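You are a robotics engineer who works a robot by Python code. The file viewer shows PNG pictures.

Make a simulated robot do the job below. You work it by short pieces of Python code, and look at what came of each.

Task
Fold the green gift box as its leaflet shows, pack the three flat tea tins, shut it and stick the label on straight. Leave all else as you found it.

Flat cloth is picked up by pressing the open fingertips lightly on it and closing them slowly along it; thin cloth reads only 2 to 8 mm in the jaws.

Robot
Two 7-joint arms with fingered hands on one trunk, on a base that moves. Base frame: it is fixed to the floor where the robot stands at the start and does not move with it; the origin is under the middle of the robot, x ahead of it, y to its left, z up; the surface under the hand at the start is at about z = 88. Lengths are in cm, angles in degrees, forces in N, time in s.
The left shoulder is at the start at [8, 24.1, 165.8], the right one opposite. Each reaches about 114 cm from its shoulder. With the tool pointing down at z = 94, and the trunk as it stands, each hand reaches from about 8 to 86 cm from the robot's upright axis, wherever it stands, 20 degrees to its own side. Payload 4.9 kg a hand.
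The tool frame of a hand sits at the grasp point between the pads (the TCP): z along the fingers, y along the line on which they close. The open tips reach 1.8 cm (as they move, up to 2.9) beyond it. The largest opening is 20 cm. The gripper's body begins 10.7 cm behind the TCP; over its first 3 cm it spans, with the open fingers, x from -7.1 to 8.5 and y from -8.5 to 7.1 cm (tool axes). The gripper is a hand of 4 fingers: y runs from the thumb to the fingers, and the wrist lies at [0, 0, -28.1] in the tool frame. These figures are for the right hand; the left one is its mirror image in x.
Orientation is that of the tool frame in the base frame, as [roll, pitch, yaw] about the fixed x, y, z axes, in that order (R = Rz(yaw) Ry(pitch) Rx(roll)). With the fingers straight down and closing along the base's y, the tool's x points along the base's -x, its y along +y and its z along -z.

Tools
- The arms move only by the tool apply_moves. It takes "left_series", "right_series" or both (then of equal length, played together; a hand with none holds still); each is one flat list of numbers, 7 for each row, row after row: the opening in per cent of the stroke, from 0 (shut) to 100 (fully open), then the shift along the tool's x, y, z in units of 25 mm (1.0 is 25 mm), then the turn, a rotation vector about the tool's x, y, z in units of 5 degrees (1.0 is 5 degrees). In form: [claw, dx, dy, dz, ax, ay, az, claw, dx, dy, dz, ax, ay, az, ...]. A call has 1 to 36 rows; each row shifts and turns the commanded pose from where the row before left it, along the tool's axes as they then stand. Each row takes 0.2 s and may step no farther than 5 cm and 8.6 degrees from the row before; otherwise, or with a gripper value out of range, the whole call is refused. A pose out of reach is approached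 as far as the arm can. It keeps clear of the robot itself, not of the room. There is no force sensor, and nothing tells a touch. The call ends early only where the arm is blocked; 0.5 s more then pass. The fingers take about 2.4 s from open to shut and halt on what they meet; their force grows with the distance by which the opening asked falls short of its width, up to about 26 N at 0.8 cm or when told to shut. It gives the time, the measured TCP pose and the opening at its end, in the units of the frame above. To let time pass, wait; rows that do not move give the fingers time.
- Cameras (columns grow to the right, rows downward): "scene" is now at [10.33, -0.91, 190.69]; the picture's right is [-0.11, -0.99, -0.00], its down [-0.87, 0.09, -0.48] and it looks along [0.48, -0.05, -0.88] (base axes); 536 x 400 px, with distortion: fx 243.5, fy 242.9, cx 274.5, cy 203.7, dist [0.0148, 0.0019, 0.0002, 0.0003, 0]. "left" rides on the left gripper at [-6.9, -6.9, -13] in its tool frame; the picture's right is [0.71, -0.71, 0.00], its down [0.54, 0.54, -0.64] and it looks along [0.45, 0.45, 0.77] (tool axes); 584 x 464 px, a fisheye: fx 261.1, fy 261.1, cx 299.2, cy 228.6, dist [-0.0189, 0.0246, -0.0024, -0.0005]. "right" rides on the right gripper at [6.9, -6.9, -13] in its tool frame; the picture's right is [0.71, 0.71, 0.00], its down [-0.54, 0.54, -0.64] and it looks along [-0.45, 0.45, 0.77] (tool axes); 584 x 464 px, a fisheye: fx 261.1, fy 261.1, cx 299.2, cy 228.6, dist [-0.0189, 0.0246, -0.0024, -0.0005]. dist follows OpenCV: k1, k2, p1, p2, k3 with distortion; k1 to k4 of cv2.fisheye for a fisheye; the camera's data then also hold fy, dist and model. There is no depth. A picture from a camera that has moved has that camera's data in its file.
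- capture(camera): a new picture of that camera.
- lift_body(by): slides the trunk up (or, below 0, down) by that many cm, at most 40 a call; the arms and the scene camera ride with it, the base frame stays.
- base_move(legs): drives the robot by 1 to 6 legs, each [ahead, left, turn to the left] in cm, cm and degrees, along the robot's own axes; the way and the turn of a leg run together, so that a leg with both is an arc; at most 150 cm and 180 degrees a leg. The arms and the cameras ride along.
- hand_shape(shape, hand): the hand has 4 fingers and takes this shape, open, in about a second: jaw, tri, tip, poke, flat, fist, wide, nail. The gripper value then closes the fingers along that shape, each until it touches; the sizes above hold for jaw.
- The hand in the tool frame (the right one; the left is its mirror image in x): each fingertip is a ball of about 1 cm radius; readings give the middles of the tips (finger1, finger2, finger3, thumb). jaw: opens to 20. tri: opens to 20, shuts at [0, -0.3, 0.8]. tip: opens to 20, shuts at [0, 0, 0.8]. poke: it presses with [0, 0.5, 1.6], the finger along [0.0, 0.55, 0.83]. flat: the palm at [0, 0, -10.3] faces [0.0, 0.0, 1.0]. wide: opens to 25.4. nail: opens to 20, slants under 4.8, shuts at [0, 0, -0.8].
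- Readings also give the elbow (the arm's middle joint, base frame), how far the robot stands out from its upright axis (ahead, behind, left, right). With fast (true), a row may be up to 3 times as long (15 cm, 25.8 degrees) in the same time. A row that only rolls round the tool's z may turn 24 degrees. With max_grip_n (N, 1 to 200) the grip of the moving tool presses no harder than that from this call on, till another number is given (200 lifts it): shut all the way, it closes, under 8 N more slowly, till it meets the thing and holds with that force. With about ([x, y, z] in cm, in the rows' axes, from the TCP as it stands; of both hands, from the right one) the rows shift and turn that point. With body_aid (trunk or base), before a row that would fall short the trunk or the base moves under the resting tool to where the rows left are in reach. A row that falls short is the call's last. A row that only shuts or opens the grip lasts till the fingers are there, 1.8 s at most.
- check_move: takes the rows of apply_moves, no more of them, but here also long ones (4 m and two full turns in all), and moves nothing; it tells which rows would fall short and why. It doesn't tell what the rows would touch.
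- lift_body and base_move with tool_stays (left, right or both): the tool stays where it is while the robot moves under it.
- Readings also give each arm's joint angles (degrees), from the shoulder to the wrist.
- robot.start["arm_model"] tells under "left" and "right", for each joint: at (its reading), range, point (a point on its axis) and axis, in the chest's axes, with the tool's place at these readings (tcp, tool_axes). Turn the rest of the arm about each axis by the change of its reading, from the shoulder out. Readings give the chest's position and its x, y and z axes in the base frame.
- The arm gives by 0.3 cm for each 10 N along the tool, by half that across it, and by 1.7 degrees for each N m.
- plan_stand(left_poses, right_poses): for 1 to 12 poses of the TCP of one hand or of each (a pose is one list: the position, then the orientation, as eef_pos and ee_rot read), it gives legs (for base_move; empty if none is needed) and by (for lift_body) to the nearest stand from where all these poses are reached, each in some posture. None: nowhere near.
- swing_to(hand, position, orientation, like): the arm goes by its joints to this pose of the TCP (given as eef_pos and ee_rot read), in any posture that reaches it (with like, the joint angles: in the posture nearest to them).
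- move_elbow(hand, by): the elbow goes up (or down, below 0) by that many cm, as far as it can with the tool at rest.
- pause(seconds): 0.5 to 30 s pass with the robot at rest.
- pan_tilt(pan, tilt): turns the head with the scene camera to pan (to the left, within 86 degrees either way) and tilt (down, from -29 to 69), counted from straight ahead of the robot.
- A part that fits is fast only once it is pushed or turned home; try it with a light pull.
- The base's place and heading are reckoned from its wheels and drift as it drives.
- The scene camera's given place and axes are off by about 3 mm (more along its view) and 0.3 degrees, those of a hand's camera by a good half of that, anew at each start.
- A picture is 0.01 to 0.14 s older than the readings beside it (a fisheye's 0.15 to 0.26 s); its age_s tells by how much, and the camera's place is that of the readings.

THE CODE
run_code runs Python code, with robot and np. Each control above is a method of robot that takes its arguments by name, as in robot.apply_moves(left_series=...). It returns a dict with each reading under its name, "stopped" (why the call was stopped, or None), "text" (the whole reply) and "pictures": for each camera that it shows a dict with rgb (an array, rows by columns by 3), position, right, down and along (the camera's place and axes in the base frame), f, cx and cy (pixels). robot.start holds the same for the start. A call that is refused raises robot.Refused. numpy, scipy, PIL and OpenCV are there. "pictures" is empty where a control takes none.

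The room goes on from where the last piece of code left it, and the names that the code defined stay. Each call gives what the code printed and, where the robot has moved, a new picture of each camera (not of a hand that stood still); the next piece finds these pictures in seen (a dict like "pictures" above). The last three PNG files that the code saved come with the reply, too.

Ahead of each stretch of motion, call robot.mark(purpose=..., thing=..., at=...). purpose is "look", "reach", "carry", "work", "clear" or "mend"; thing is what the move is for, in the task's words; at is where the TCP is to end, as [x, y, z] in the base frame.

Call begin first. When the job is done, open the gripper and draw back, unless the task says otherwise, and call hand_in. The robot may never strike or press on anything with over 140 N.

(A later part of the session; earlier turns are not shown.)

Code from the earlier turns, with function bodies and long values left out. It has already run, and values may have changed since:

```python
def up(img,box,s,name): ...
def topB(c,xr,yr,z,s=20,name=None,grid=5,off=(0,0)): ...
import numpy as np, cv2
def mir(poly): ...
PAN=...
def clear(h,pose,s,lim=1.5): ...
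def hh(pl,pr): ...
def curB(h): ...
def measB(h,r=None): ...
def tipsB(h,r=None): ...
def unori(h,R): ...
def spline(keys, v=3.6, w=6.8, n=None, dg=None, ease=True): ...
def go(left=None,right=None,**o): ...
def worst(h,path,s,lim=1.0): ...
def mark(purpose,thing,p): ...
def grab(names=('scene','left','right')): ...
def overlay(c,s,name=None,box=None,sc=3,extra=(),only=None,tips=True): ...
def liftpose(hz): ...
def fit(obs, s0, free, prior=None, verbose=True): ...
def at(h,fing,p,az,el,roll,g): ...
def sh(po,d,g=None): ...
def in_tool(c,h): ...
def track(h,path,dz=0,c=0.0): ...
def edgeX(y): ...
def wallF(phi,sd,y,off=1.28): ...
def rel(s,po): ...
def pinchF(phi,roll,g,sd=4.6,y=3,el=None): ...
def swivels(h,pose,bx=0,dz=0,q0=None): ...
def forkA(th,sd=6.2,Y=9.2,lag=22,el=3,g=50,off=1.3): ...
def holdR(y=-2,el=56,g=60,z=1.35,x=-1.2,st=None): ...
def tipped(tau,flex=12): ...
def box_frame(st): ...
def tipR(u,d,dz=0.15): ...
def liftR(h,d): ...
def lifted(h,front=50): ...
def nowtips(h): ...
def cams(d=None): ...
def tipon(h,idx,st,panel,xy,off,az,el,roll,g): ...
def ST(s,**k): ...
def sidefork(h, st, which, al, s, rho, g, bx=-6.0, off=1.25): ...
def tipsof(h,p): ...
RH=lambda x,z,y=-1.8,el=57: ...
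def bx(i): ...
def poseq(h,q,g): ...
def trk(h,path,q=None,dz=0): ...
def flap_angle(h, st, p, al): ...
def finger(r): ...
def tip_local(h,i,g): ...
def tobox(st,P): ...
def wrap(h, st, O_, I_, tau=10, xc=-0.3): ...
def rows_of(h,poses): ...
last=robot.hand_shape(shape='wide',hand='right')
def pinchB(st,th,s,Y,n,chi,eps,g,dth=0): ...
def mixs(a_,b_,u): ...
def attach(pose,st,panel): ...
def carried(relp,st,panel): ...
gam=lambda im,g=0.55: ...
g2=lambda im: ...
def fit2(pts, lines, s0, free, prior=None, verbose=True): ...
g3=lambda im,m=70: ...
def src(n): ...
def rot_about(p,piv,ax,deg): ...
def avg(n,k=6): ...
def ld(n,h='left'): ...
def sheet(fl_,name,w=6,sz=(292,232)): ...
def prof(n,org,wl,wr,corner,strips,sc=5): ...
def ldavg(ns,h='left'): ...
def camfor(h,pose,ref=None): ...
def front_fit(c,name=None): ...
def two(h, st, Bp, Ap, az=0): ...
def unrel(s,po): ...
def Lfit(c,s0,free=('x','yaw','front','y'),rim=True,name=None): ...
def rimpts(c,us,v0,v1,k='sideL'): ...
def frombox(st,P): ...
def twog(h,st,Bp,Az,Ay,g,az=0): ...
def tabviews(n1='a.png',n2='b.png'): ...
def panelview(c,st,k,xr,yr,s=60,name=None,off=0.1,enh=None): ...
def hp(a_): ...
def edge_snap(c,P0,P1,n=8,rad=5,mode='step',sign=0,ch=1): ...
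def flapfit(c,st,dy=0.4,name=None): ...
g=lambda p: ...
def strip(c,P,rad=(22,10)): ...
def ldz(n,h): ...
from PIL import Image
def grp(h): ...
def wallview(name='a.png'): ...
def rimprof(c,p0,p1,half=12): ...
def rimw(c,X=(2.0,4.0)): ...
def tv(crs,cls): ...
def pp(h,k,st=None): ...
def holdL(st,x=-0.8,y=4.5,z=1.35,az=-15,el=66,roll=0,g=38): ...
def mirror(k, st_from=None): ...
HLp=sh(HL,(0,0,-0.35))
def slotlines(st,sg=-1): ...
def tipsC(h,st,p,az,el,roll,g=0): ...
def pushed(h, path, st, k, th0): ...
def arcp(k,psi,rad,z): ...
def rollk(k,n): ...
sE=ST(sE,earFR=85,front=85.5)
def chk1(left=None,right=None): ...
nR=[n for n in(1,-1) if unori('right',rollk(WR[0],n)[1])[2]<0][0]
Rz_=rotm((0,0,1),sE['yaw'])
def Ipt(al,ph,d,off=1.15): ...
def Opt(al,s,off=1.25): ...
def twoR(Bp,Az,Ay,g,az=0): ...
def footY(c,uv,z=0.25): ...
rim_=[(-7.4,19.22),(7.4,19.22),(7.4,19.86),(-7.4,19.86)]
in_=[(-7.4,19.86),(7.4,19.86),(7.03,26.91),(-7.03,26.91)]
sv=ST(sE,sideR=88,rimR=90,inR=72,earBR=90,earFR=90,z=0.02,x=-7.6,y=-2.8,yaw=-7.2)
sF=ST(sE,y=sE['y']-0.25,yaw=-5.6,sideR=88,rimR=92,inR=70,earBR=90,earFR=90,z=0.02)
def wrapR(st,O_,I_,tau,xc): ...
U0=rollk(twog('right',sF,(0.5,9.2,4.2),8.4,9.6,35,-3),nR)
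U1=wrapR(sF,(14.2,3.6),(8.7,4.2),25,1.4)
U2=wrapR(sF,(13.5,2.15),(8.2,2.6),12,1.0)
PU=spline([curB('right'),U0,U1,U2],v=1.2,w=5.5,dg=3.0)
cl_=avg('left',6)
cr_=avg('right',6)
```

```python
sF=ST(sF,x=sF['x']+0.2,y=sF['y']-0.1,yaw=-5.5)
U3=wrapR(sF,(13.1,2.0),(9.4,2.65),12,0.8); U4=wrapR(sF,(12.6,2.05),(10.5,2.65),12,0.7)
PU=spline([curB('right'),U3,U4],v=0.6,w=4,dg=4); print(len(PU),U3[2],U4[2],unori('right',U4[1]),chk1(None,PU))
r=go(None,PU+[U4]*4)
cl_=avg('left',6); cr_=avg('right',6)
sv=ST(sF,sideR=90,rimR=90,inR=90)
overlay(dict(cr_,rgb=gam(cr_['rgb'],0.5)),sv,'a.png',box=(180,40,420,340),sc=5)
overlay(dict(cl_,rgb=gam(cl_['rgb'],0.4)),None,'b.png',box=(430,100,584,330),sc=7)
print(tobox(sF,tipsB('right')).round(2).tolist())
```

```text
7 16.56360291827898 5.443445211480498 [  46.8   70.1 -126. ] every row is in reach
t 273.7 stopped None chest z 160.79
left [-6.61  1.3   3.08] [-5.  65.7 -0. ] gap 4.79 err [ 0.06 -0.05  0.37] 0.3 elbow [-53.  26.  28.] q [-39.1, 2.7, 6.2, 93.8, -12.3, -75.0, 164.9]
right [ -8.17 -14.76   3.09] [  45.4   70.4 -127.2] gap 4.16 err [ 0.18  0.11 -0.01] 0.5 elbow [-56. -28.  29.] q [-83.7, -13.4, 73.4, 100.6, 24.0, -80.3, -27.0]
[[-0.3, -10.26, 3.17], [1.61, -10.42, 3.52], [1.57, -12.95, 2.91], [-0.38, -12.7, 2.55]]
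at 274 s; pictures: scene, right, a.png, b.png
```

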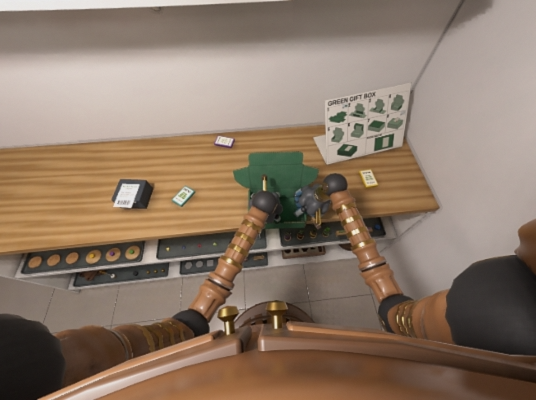

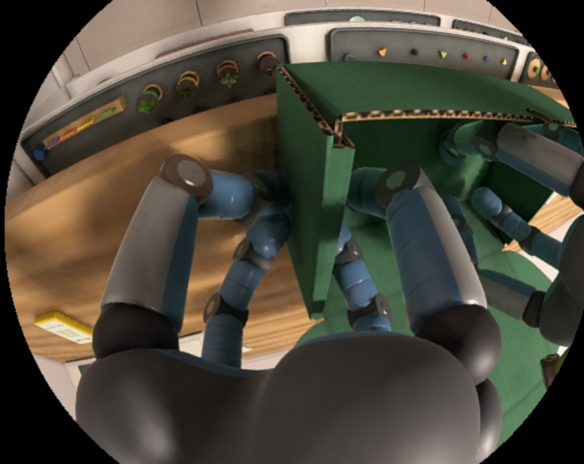

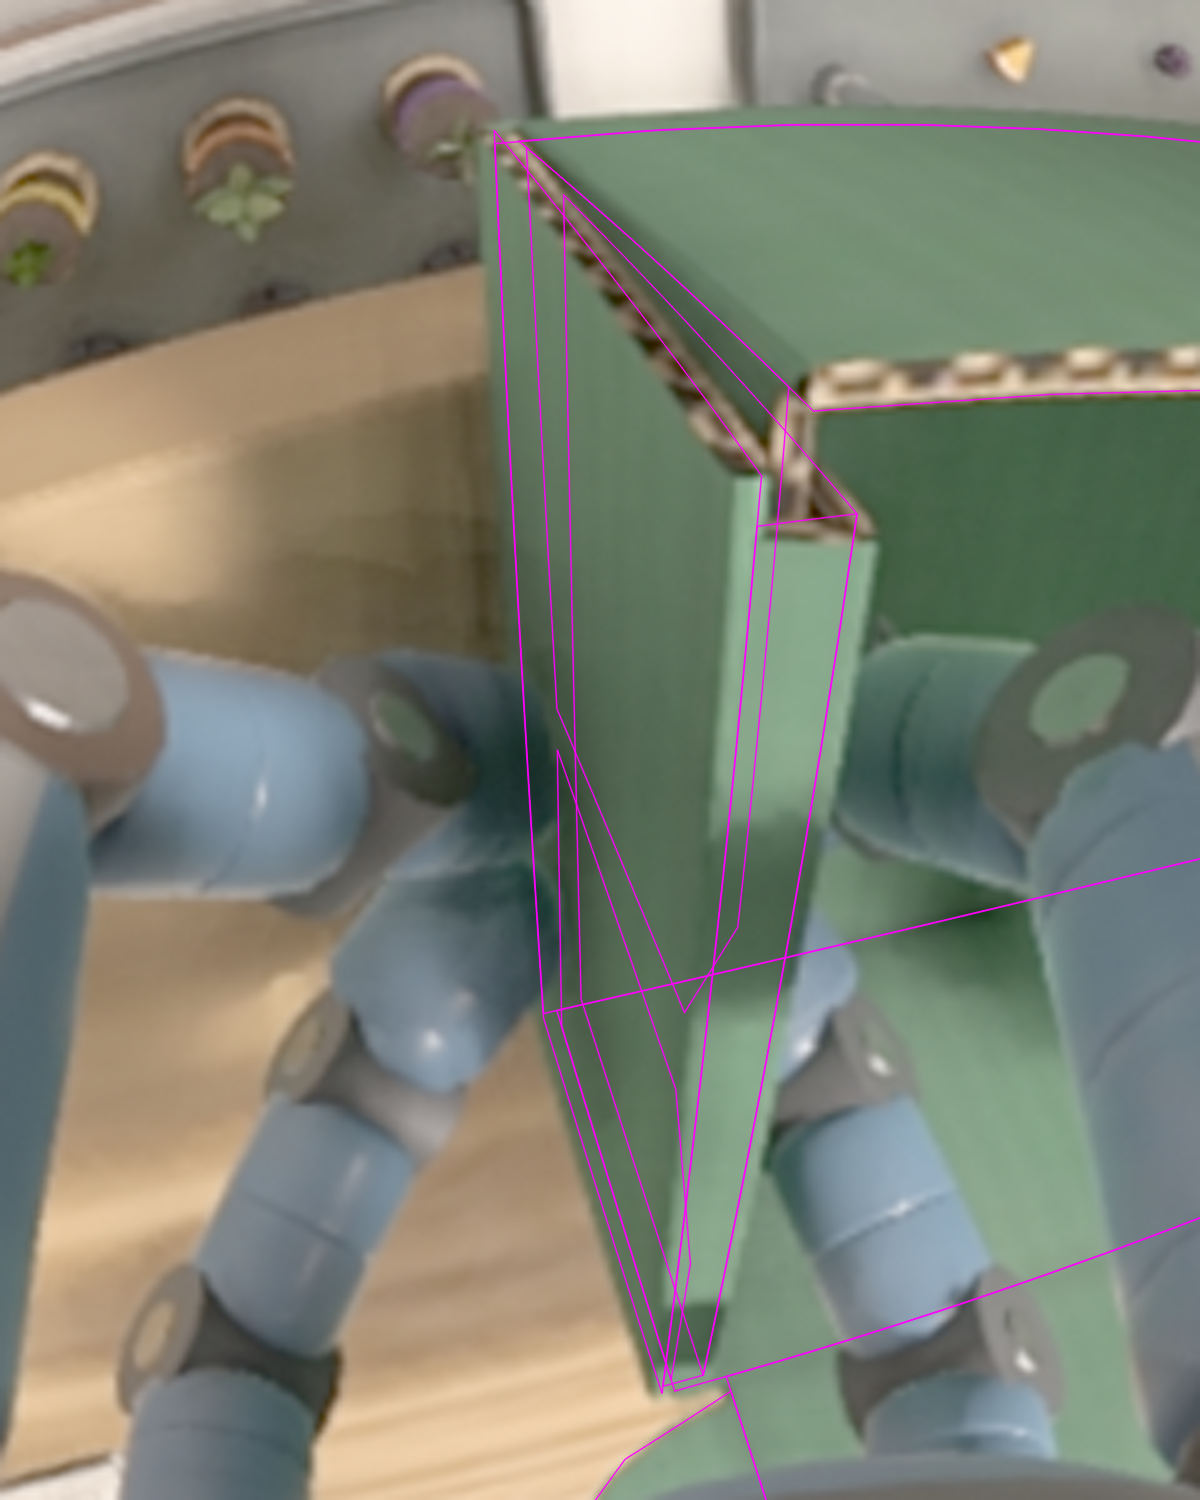

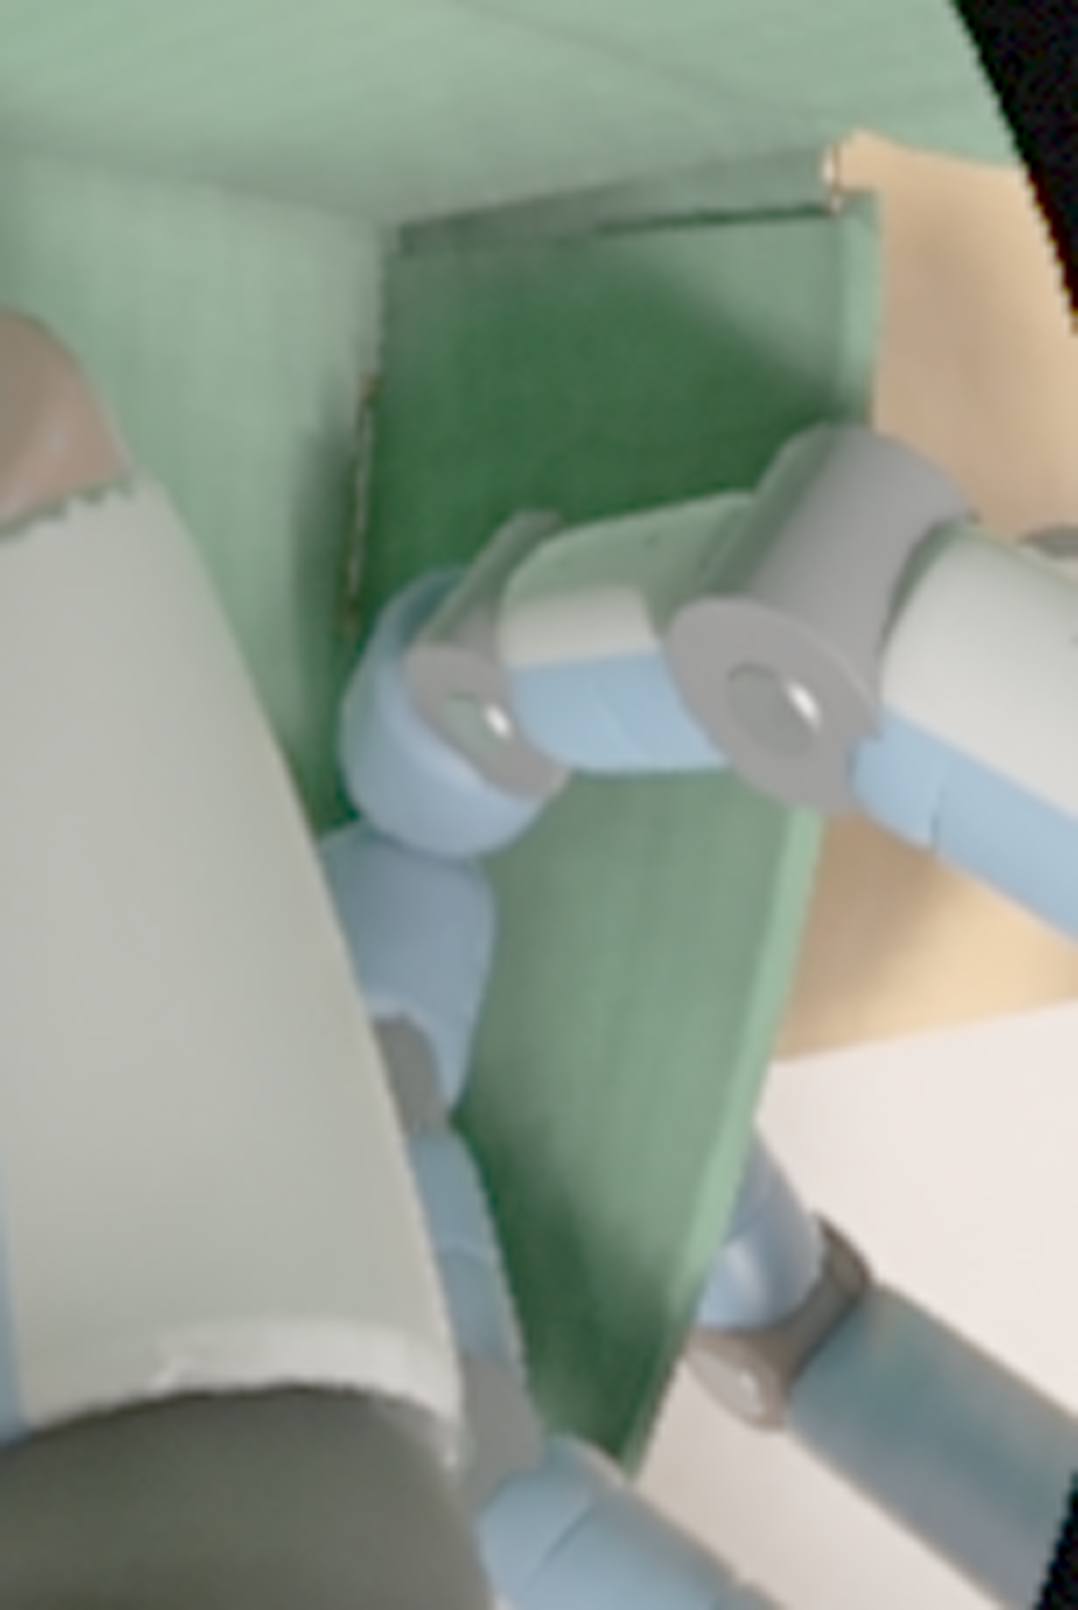

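```python
clQ=cl_
mR=measB('right'); U5=[mR[0],mR[1],27]
r=go(None,[U5]*4)
cl_=avg('left',8); cr_=avg('right',6)
overlay(dict(cr_,rgb=gam(cr_['rgb'],0.5)),sv,'a.png',box=(180,40,420,340),sc=5)
overlay(dict(cl_,rgb=gam(cl_['rgb'],0.4)),None,'b.png',box=(430,100,584,330),sc=7)
print(tobox(sF,tipsB('right')).round(2).tolist())
```

```text
t 275.6 stopped None chest z 160.79
left [-6.62  1.28  3.06] [-5.3 65.8 -0.2] gap 4.79 err [ 0.04 -0.08  0.35] 0.3 elbow [-53.  26.  28.] q [-39.1, 2.7, 6.3, 93.7, -12.1, -74.9, 164.8]
right [ -8.08 -14.77   3.08] [  45.7   70.4 -126.9] gap 5.39 err [ 0.09 -0.01 -0.01] 0.1 elbow [-56. -28.  29.] q [-84.2, -12.9, 74.2, 100.4, 23.6, -80.6, -27.2]
[[-1.49, -8.78, 2.46], [3.53, -9.07, 3.57], [3.46, -13.99, 2.19], [-1.58, -13.72, 1.1]]
at 276 s; pictures: scene, right, a.png, b.png
```

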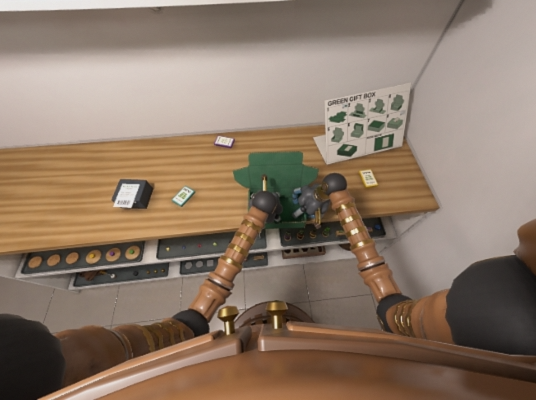

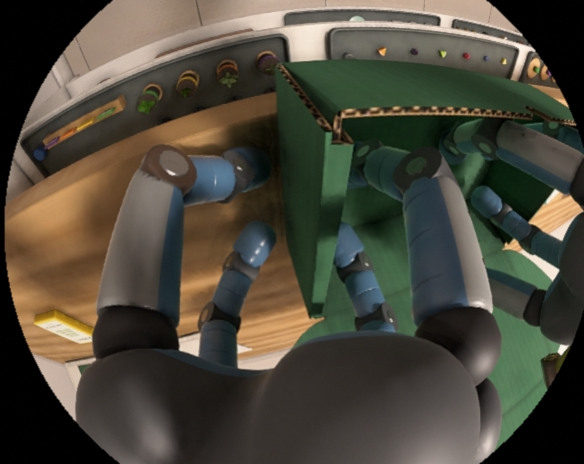

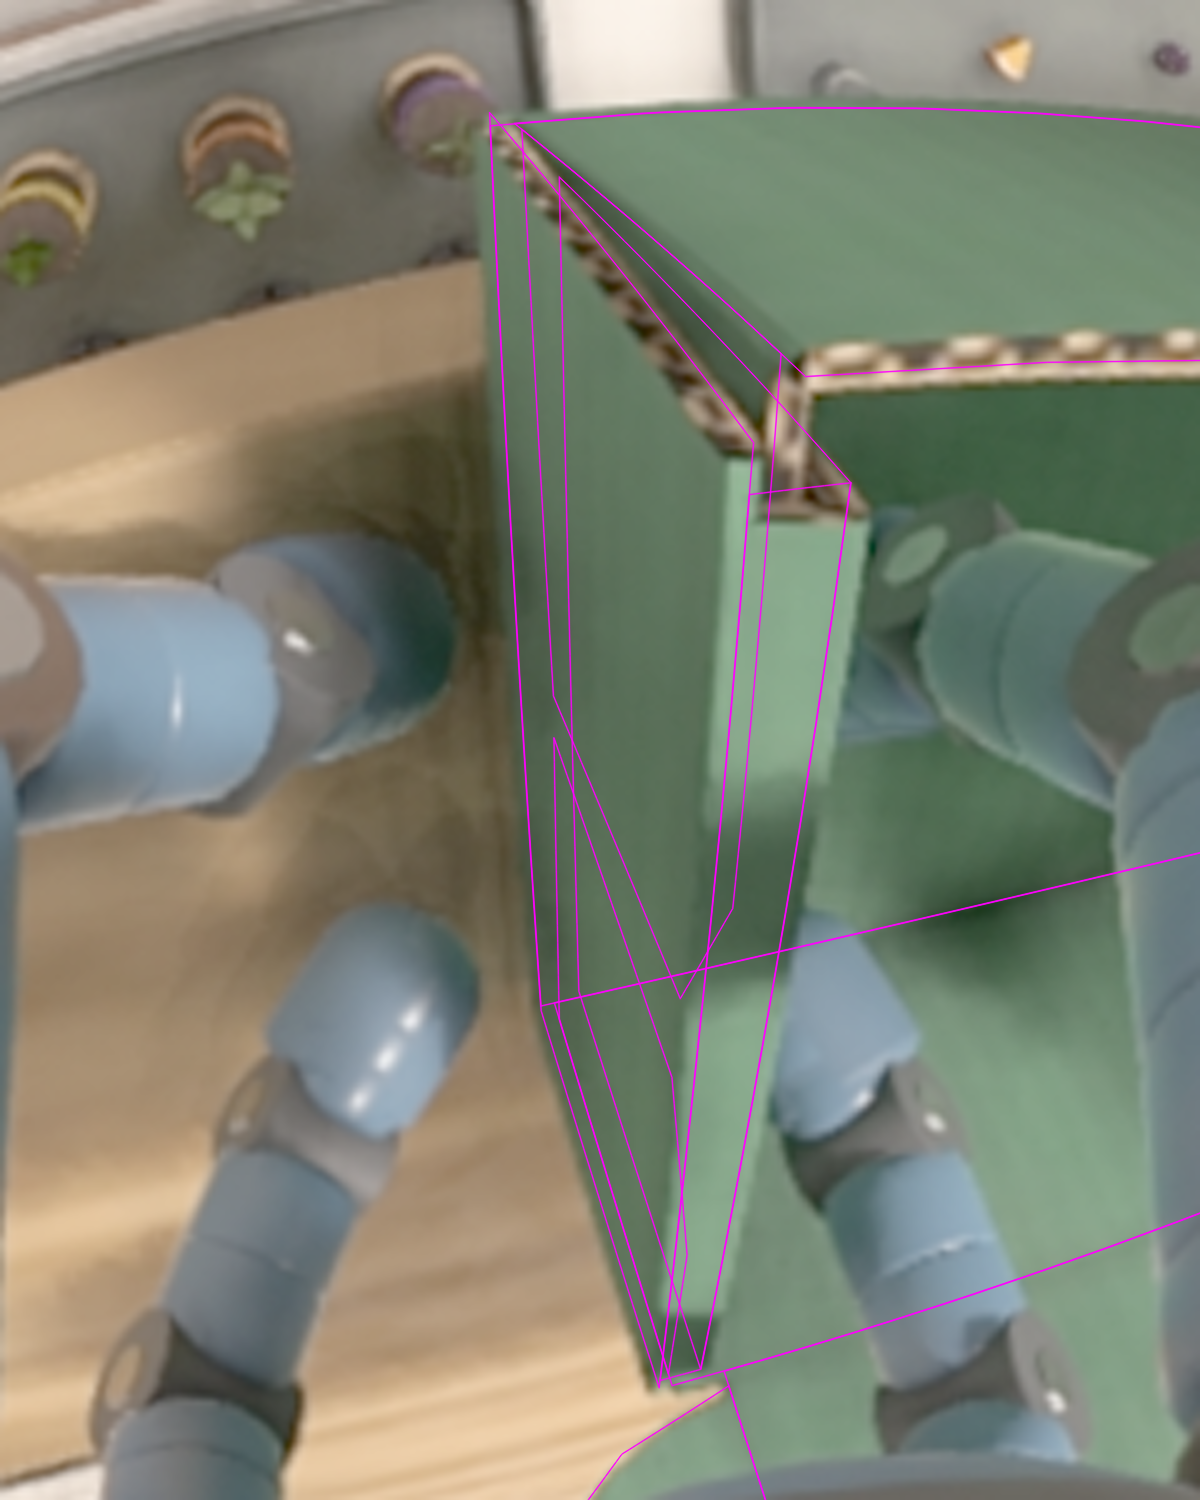

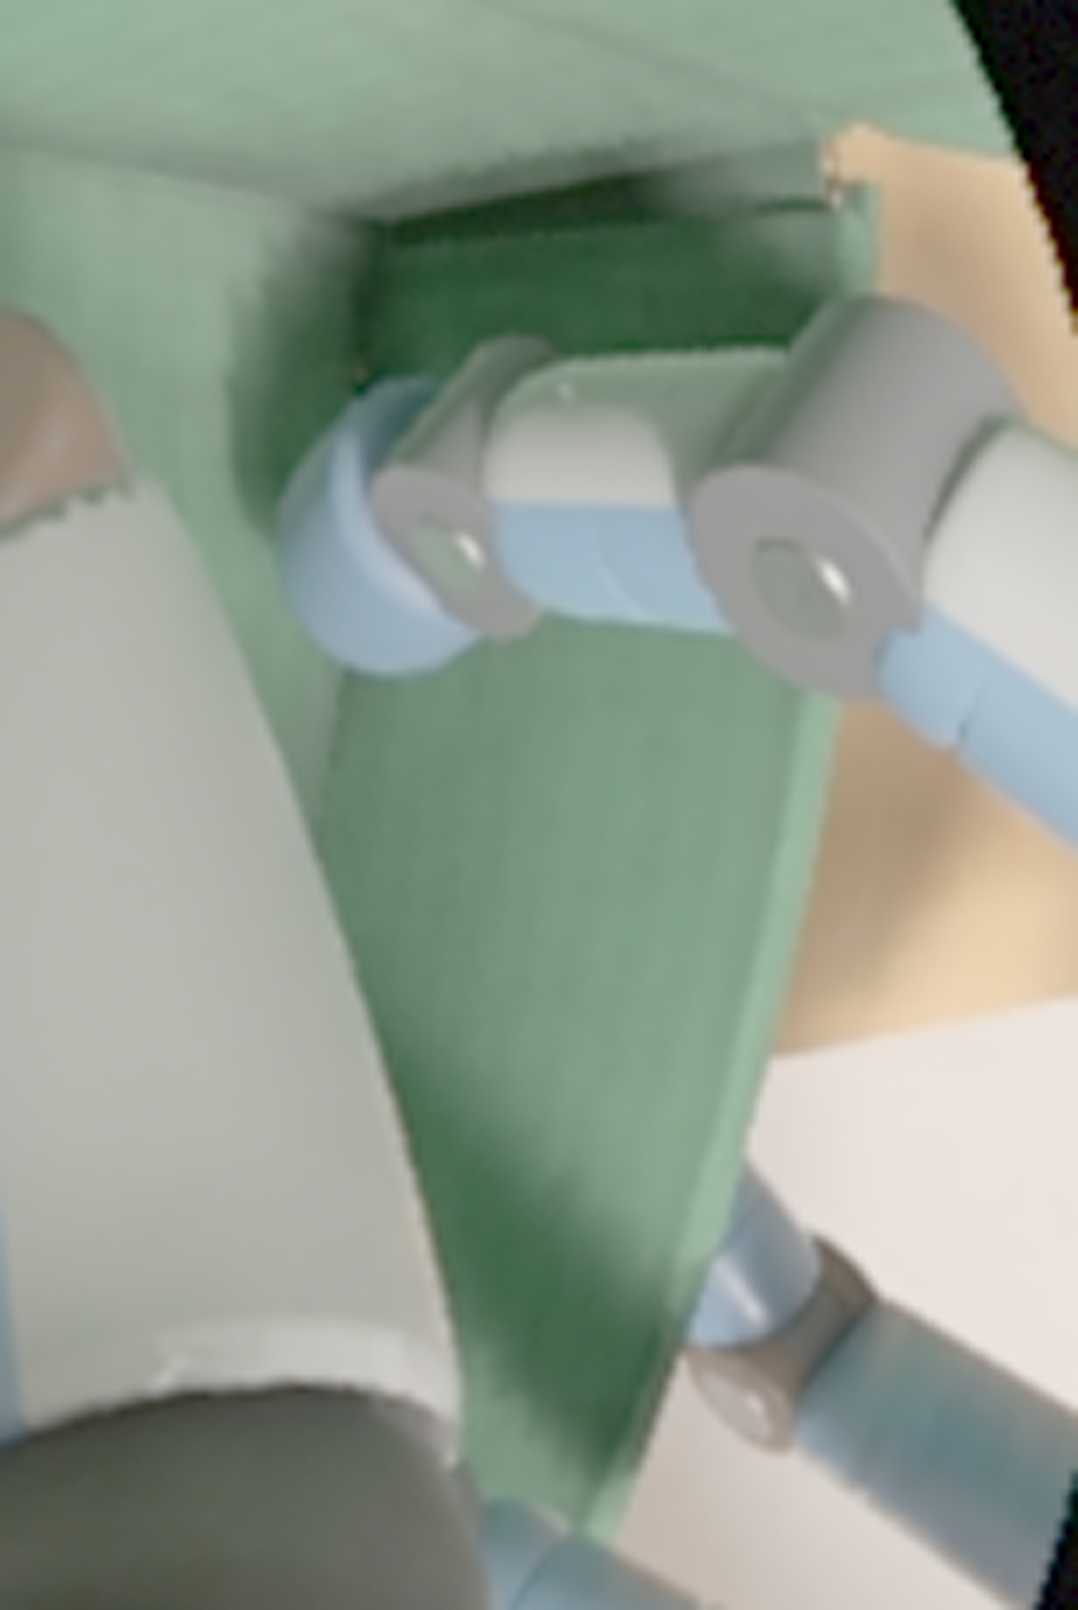

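```python
print(last['text'])
cs_=avg('scene',8)
topB(dict(cs_,rgb=gam(cs_['rgb'],0.8)),(-20,50),(-78,72),1.5,s=11,name='a.png')
```

```text
time_s: 275.6
left_eef_pos: [63.81, -0.52, 91.06]
left_ee_rot: [-162.3, 16.8, -124.3]
left_finger_gap: 4.79
left_shape: jaw
left_fingertips: [[-3.45, -0.04, 0.8], [-0.04, 3.36, 0.81], [3.26, 0.1, 0.73], [-0.06, -3.45, 0.77]]
left_joint angles: [-39.1, 2.7, 6.3, 93.7, -12.1, -74.9, 164.8]
left_elbow: [13.35, 12.71, 116.48]
right_eef_pos: [66.06, -16.47, 91.08]
right_ee_rot: [160.6, -2.7, 141.3]
right_finger_gap: 5.39
right_shape: wide
right_fingertips: [[3.61, 0.04, 0.85], [0.0, 3.7, 0.78], [-3.57, 0.05, 0.78], [0.04, -3.64, 0.82]]
right_joint angles: [-84.2, -12.9, 74.2, 100.4, 23.6, -80.6, -27.2]
right_elbow: [22.66, -40.2, 116.8]
right joints allow a turn about the tool's z of: [210.0, -170.0]
trunk travel left (down, up): [-62.6, 21.4]
robot x, y, heading: [4.91, -10.12, 12.2]
stands out: [65.5, 30.0, 34.9, 40.6]
chest position: [5.09, -10.12, 160.79]
chest axes: [[0.978, 0.2088, -0.0016], [-0.2088, 0.978, 0.001], [0.0018, -0.0006, 1.0]]
head pan, tilt: [-6.2, 60.8]
at 276 s; pictures: a.png
```

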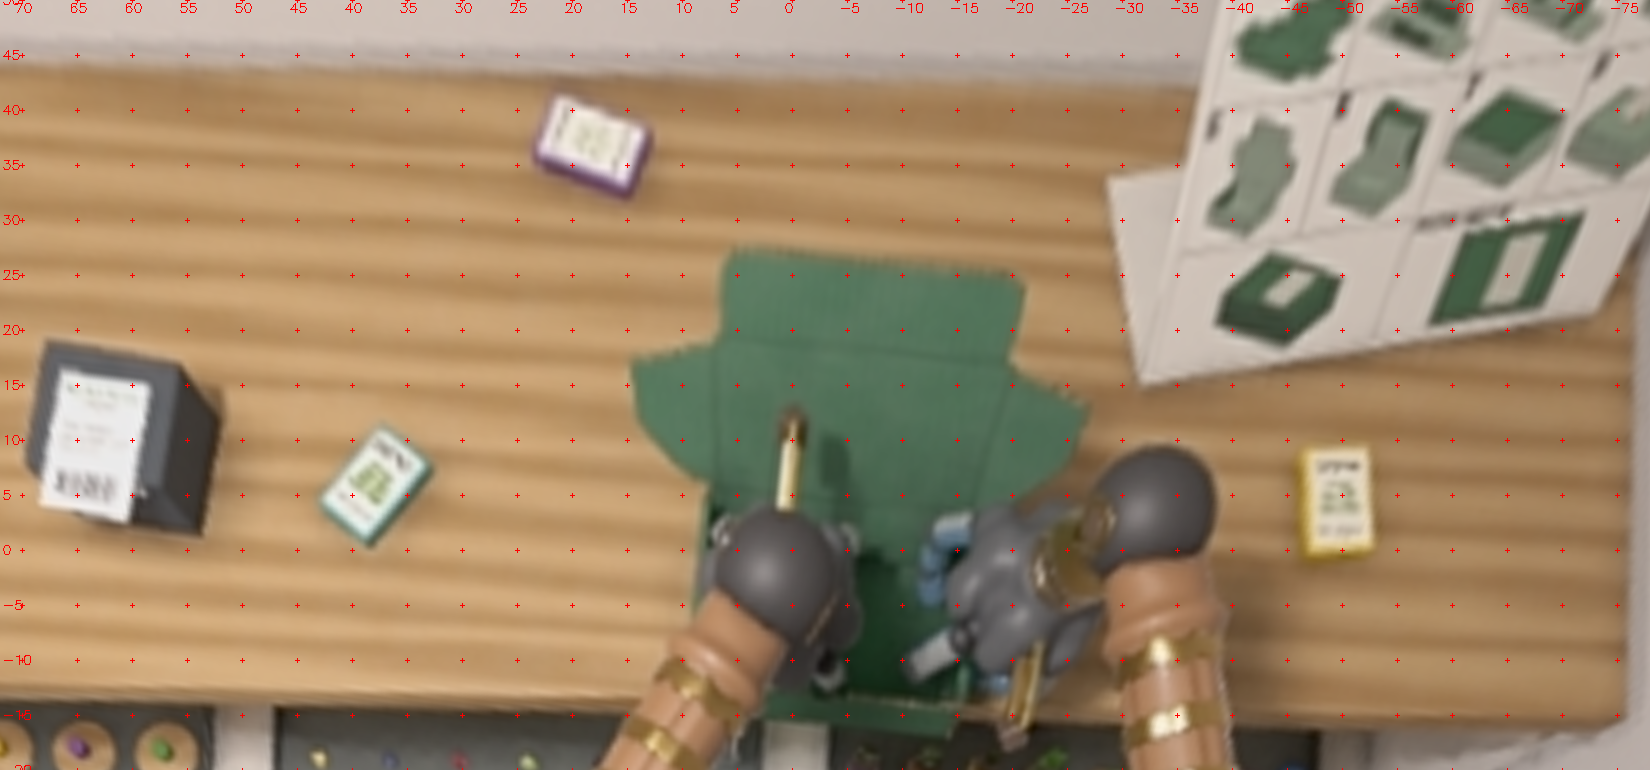

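```python
sF=ST(sF,sideR=90,rimR=90,inR=90)
V1=wrapR(sF,(14.2,7.2),(9.0,7.9),10,0.9); V2=wrapR(sF,(15.3,9.3),(10.3,9.9),9,0.8); V3=wrapR(sF,(16.3,9.1),(11.35,9.6),8,0.8); V4=sh(V3,(0,0,-1.35))
for k in(V1,V2,V3,V4): print(unori('right',k[1]),round(k[2],1),tobox(sF,tipsof('right',k)).round(2).tolist(),clear('right',k,sF,1.2),hh(HLp,k))
PV=spline([curB('right'),V1,V2,V3],v=1.8,w=5)+[sh(V3,(0,0,-d_)) for d_ in(0.5,0.95,1.35,1.35,1.35)]
print(chk1(None,PV),worst('right',PV[:-4],sF,1.0))
```

```text
[  31.6   77.4 -142.2] 27.1 [[-1.68, -8.94, 7.45], [3.48, -9.06, 8.35], [3.48, -14.26, 7.65], [-1.68, -14.14, 6.75]] {'sideR': (1.16, 55)} 3.4
[  31.5   78.7 -142.5] 25.6 [[-1.69, -10.25, 9.51], [3.29, -10.35, 10.29], [3.29, -15.35, 9.69], [-1.69, -15.25, 8.91]] {} 4.4
[  30.1   80.1 -144. ] 25.2 [[-1.66, -11.32, 9.26], [3.26, -11.38, 9.94], [3.26, -16.33, 9.44], [-1.66, -16.27, 8.76]] {'sideR': (0.85, 13), 'rimR': (0.76, 13), 'inR': (0.76, 13)} 5.4
[  30.1   80.1 -144. ] 25.2 [[-1.66, -11.32, 7.91], [3.26, -11.38, 8.59], [3.26, -16.33, 8.09], [-1.66, -16.27, 7.41]] {'earBR': (0.33, 27), 'earFR': (0.2, 13), 'sideR': (-0.32, 13), 'rimR': (-0.59, 13), 'inR': (-0.59, 13)} 5.4
every row is in reach {'sideR': (0.38, 13, 6), 'rimR': (0.26, 13, 6), 'inR': (0.26, 13, 6), 'earFR': (0.98, 13, 6)}
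at 276 s; pictures: scene
```

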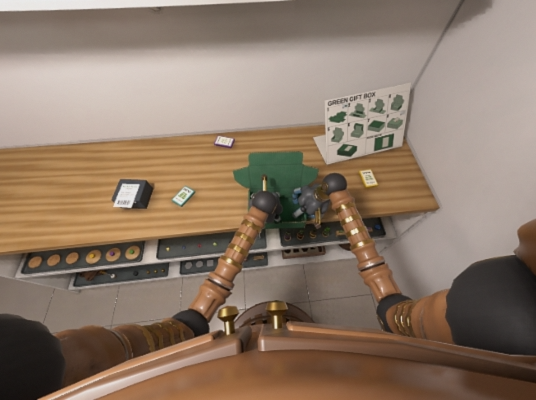

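```python
def gset(P,g): return [[k[0],k[1],g] for k in P]
V3=wrapR(sF,(16.55,9.1),(11.35,9.6),8,0.8)
PV=gset(spline([curB('right'),V1,V2,V3],v=1.8,w=5)+[sh(V3,(0,0,-d_)) for d_ in(0.5,1.0,1.4,1.4,1.4)],27)
mark('work','right inner wall of the gift box',PV[-1][0])
r=go(None,PV)
cl_=avg('left',8); cr_=avg('right',6)
overlay(dict(cr_,rgb=gam(cr_['rgb'],0.5)),sF,'a.png',box=(180,20,420,320),sc=5)
overlay(dict(cl_,rgb=gam(cl_['rgb'],0.4)),None,'b.png',box=(430,100,584,330),sc=7)
print(tobox(sF,tipsB('right')).round(2).tolist(),tobox(sF,tipsof('right',PV[-1])).round(2).tolist())
```

```text
t 278.3 stopped None chest z 160.73
left [-6.71  1.35  3.11] [-5.3 65.8 -0.2] gap 4.72 err [-0.04 -0.01  0.4 ] 0.3 elbow [-53.  26.  28.] q [-39.1, 2.8, 6.3, 93.6, -12.2, -74.9, 164.8]
right [ -8.56 -16.92   9.41] [  34.2   80.4 -139.8] gap 5.5 err [-0.15  0.2   0.67] 0.9 elbow [-52. -28.  29.] q [-104.0, -12.9, 93.5, 106.2, 16.9, -97.5, -25.1]
[[-1.7, -11.17, 8.8], [3.22, -11.19, 9.26], [3.29, -16.41, 8.59], [-1.99, -16.24, 7.95]] [[-1.79, -11.31, 7.84], [3.39, -11.38, 8.56], [3.39, -16.59, 8.06], [-1.79, -16.52, 7.34]]
at 278 s; pictures: scene, right, a.png, b.png
```

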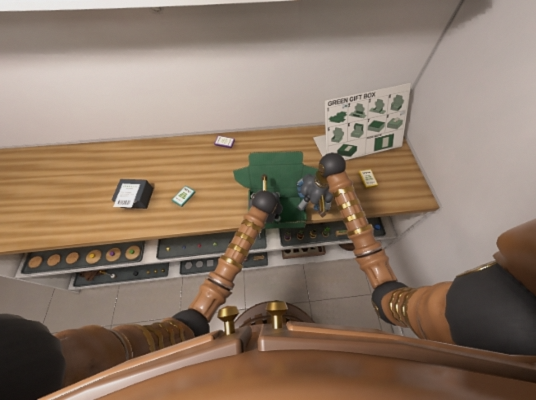

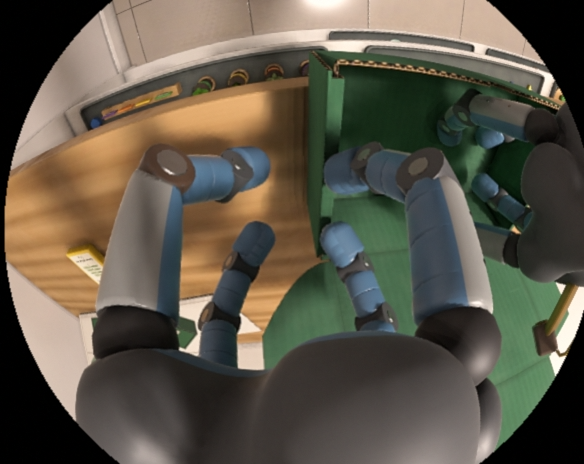

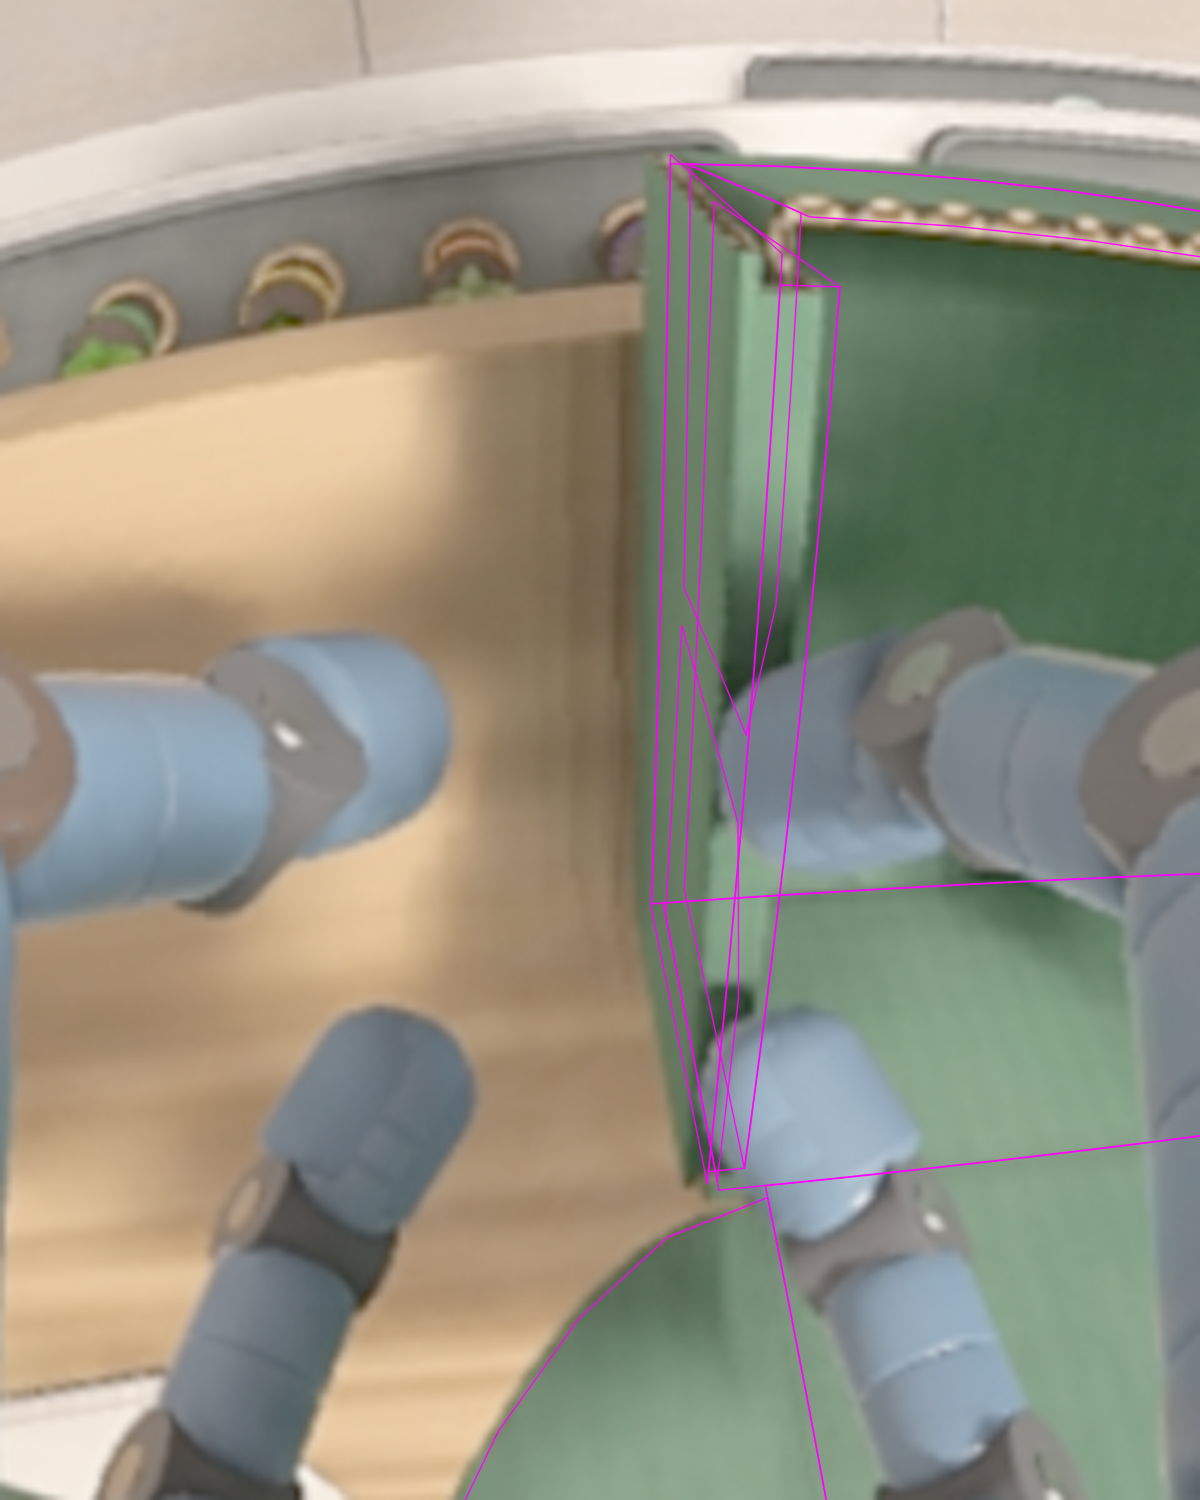

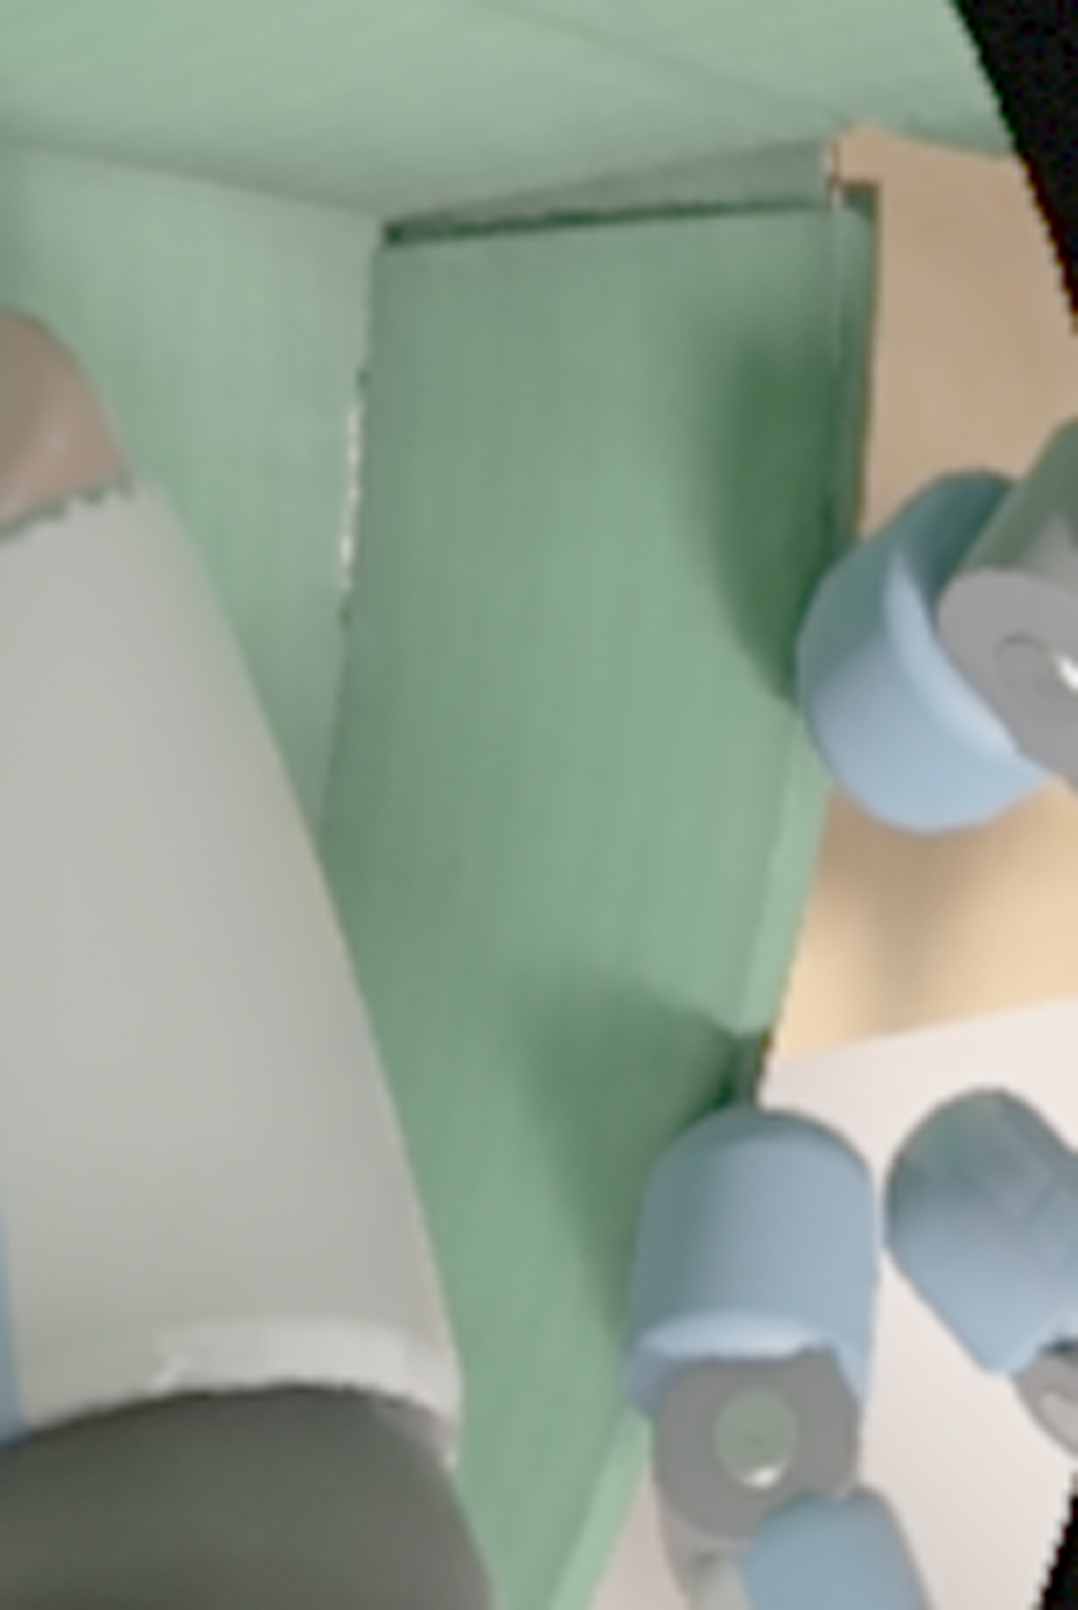

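```python
cl1=cl_
V5=gset([sh(V3,Rz_@[0,-0.2,-1.9])],27)[0]
r=go(None,[sh(V5,(0,0.1,0.25)),V5,V5,V5])
cl_=avg('left',10)
Image.fromarray(np.hstack([cv2.resize(gam(c['rgb'],0.5)[125:205,468:498],None,fx=14,fy=14,interpolation=cv2.INTER_CUBIC) for c in(cl1,cl_)]+[cv2.resize(gam(c['rgb'],0.5)[120:200,540:570],None,fx=14,fy=14,interpolation=cv2.INTER_CUBIC) for c in(cl1,cl_)])).save('a.png')
up(g3(cl_['rgb'],60),(130,80,250,320),6,'b.png')
print(tobox(sF,tipsB('right')).round(2).tolist())
```

```text
t 279.6 stopped None chest z 160.89
left [-6.69  1.38  3.07] [-5.  65.4  0. ] gap 4.83 err [-0.02  0.03  0.36] 0.6 elbow [-53.  26.  28.] q [-39.1, 2.8, 6.3, 93.4, -12.3, -74.8, 164.9]
right [ -8.55 -16.98   9.29] [  38.3   80.2 -135.6] gap 5.48 err [-0.12  0.35  1.05] 1.7 elbow [-52. -28.  29.] q [-103.7, -12.8, 93.8, 106.1, 17.7, -97.5, -25.4]
[[-1.53, -11.19, 8.65], [3.23, -11.24, 9.15], [3.3, -16.46, 8.42], [-1.99, -16.28, 7.82]]
at 280 s; pictures: scene, a.png, b.png
```

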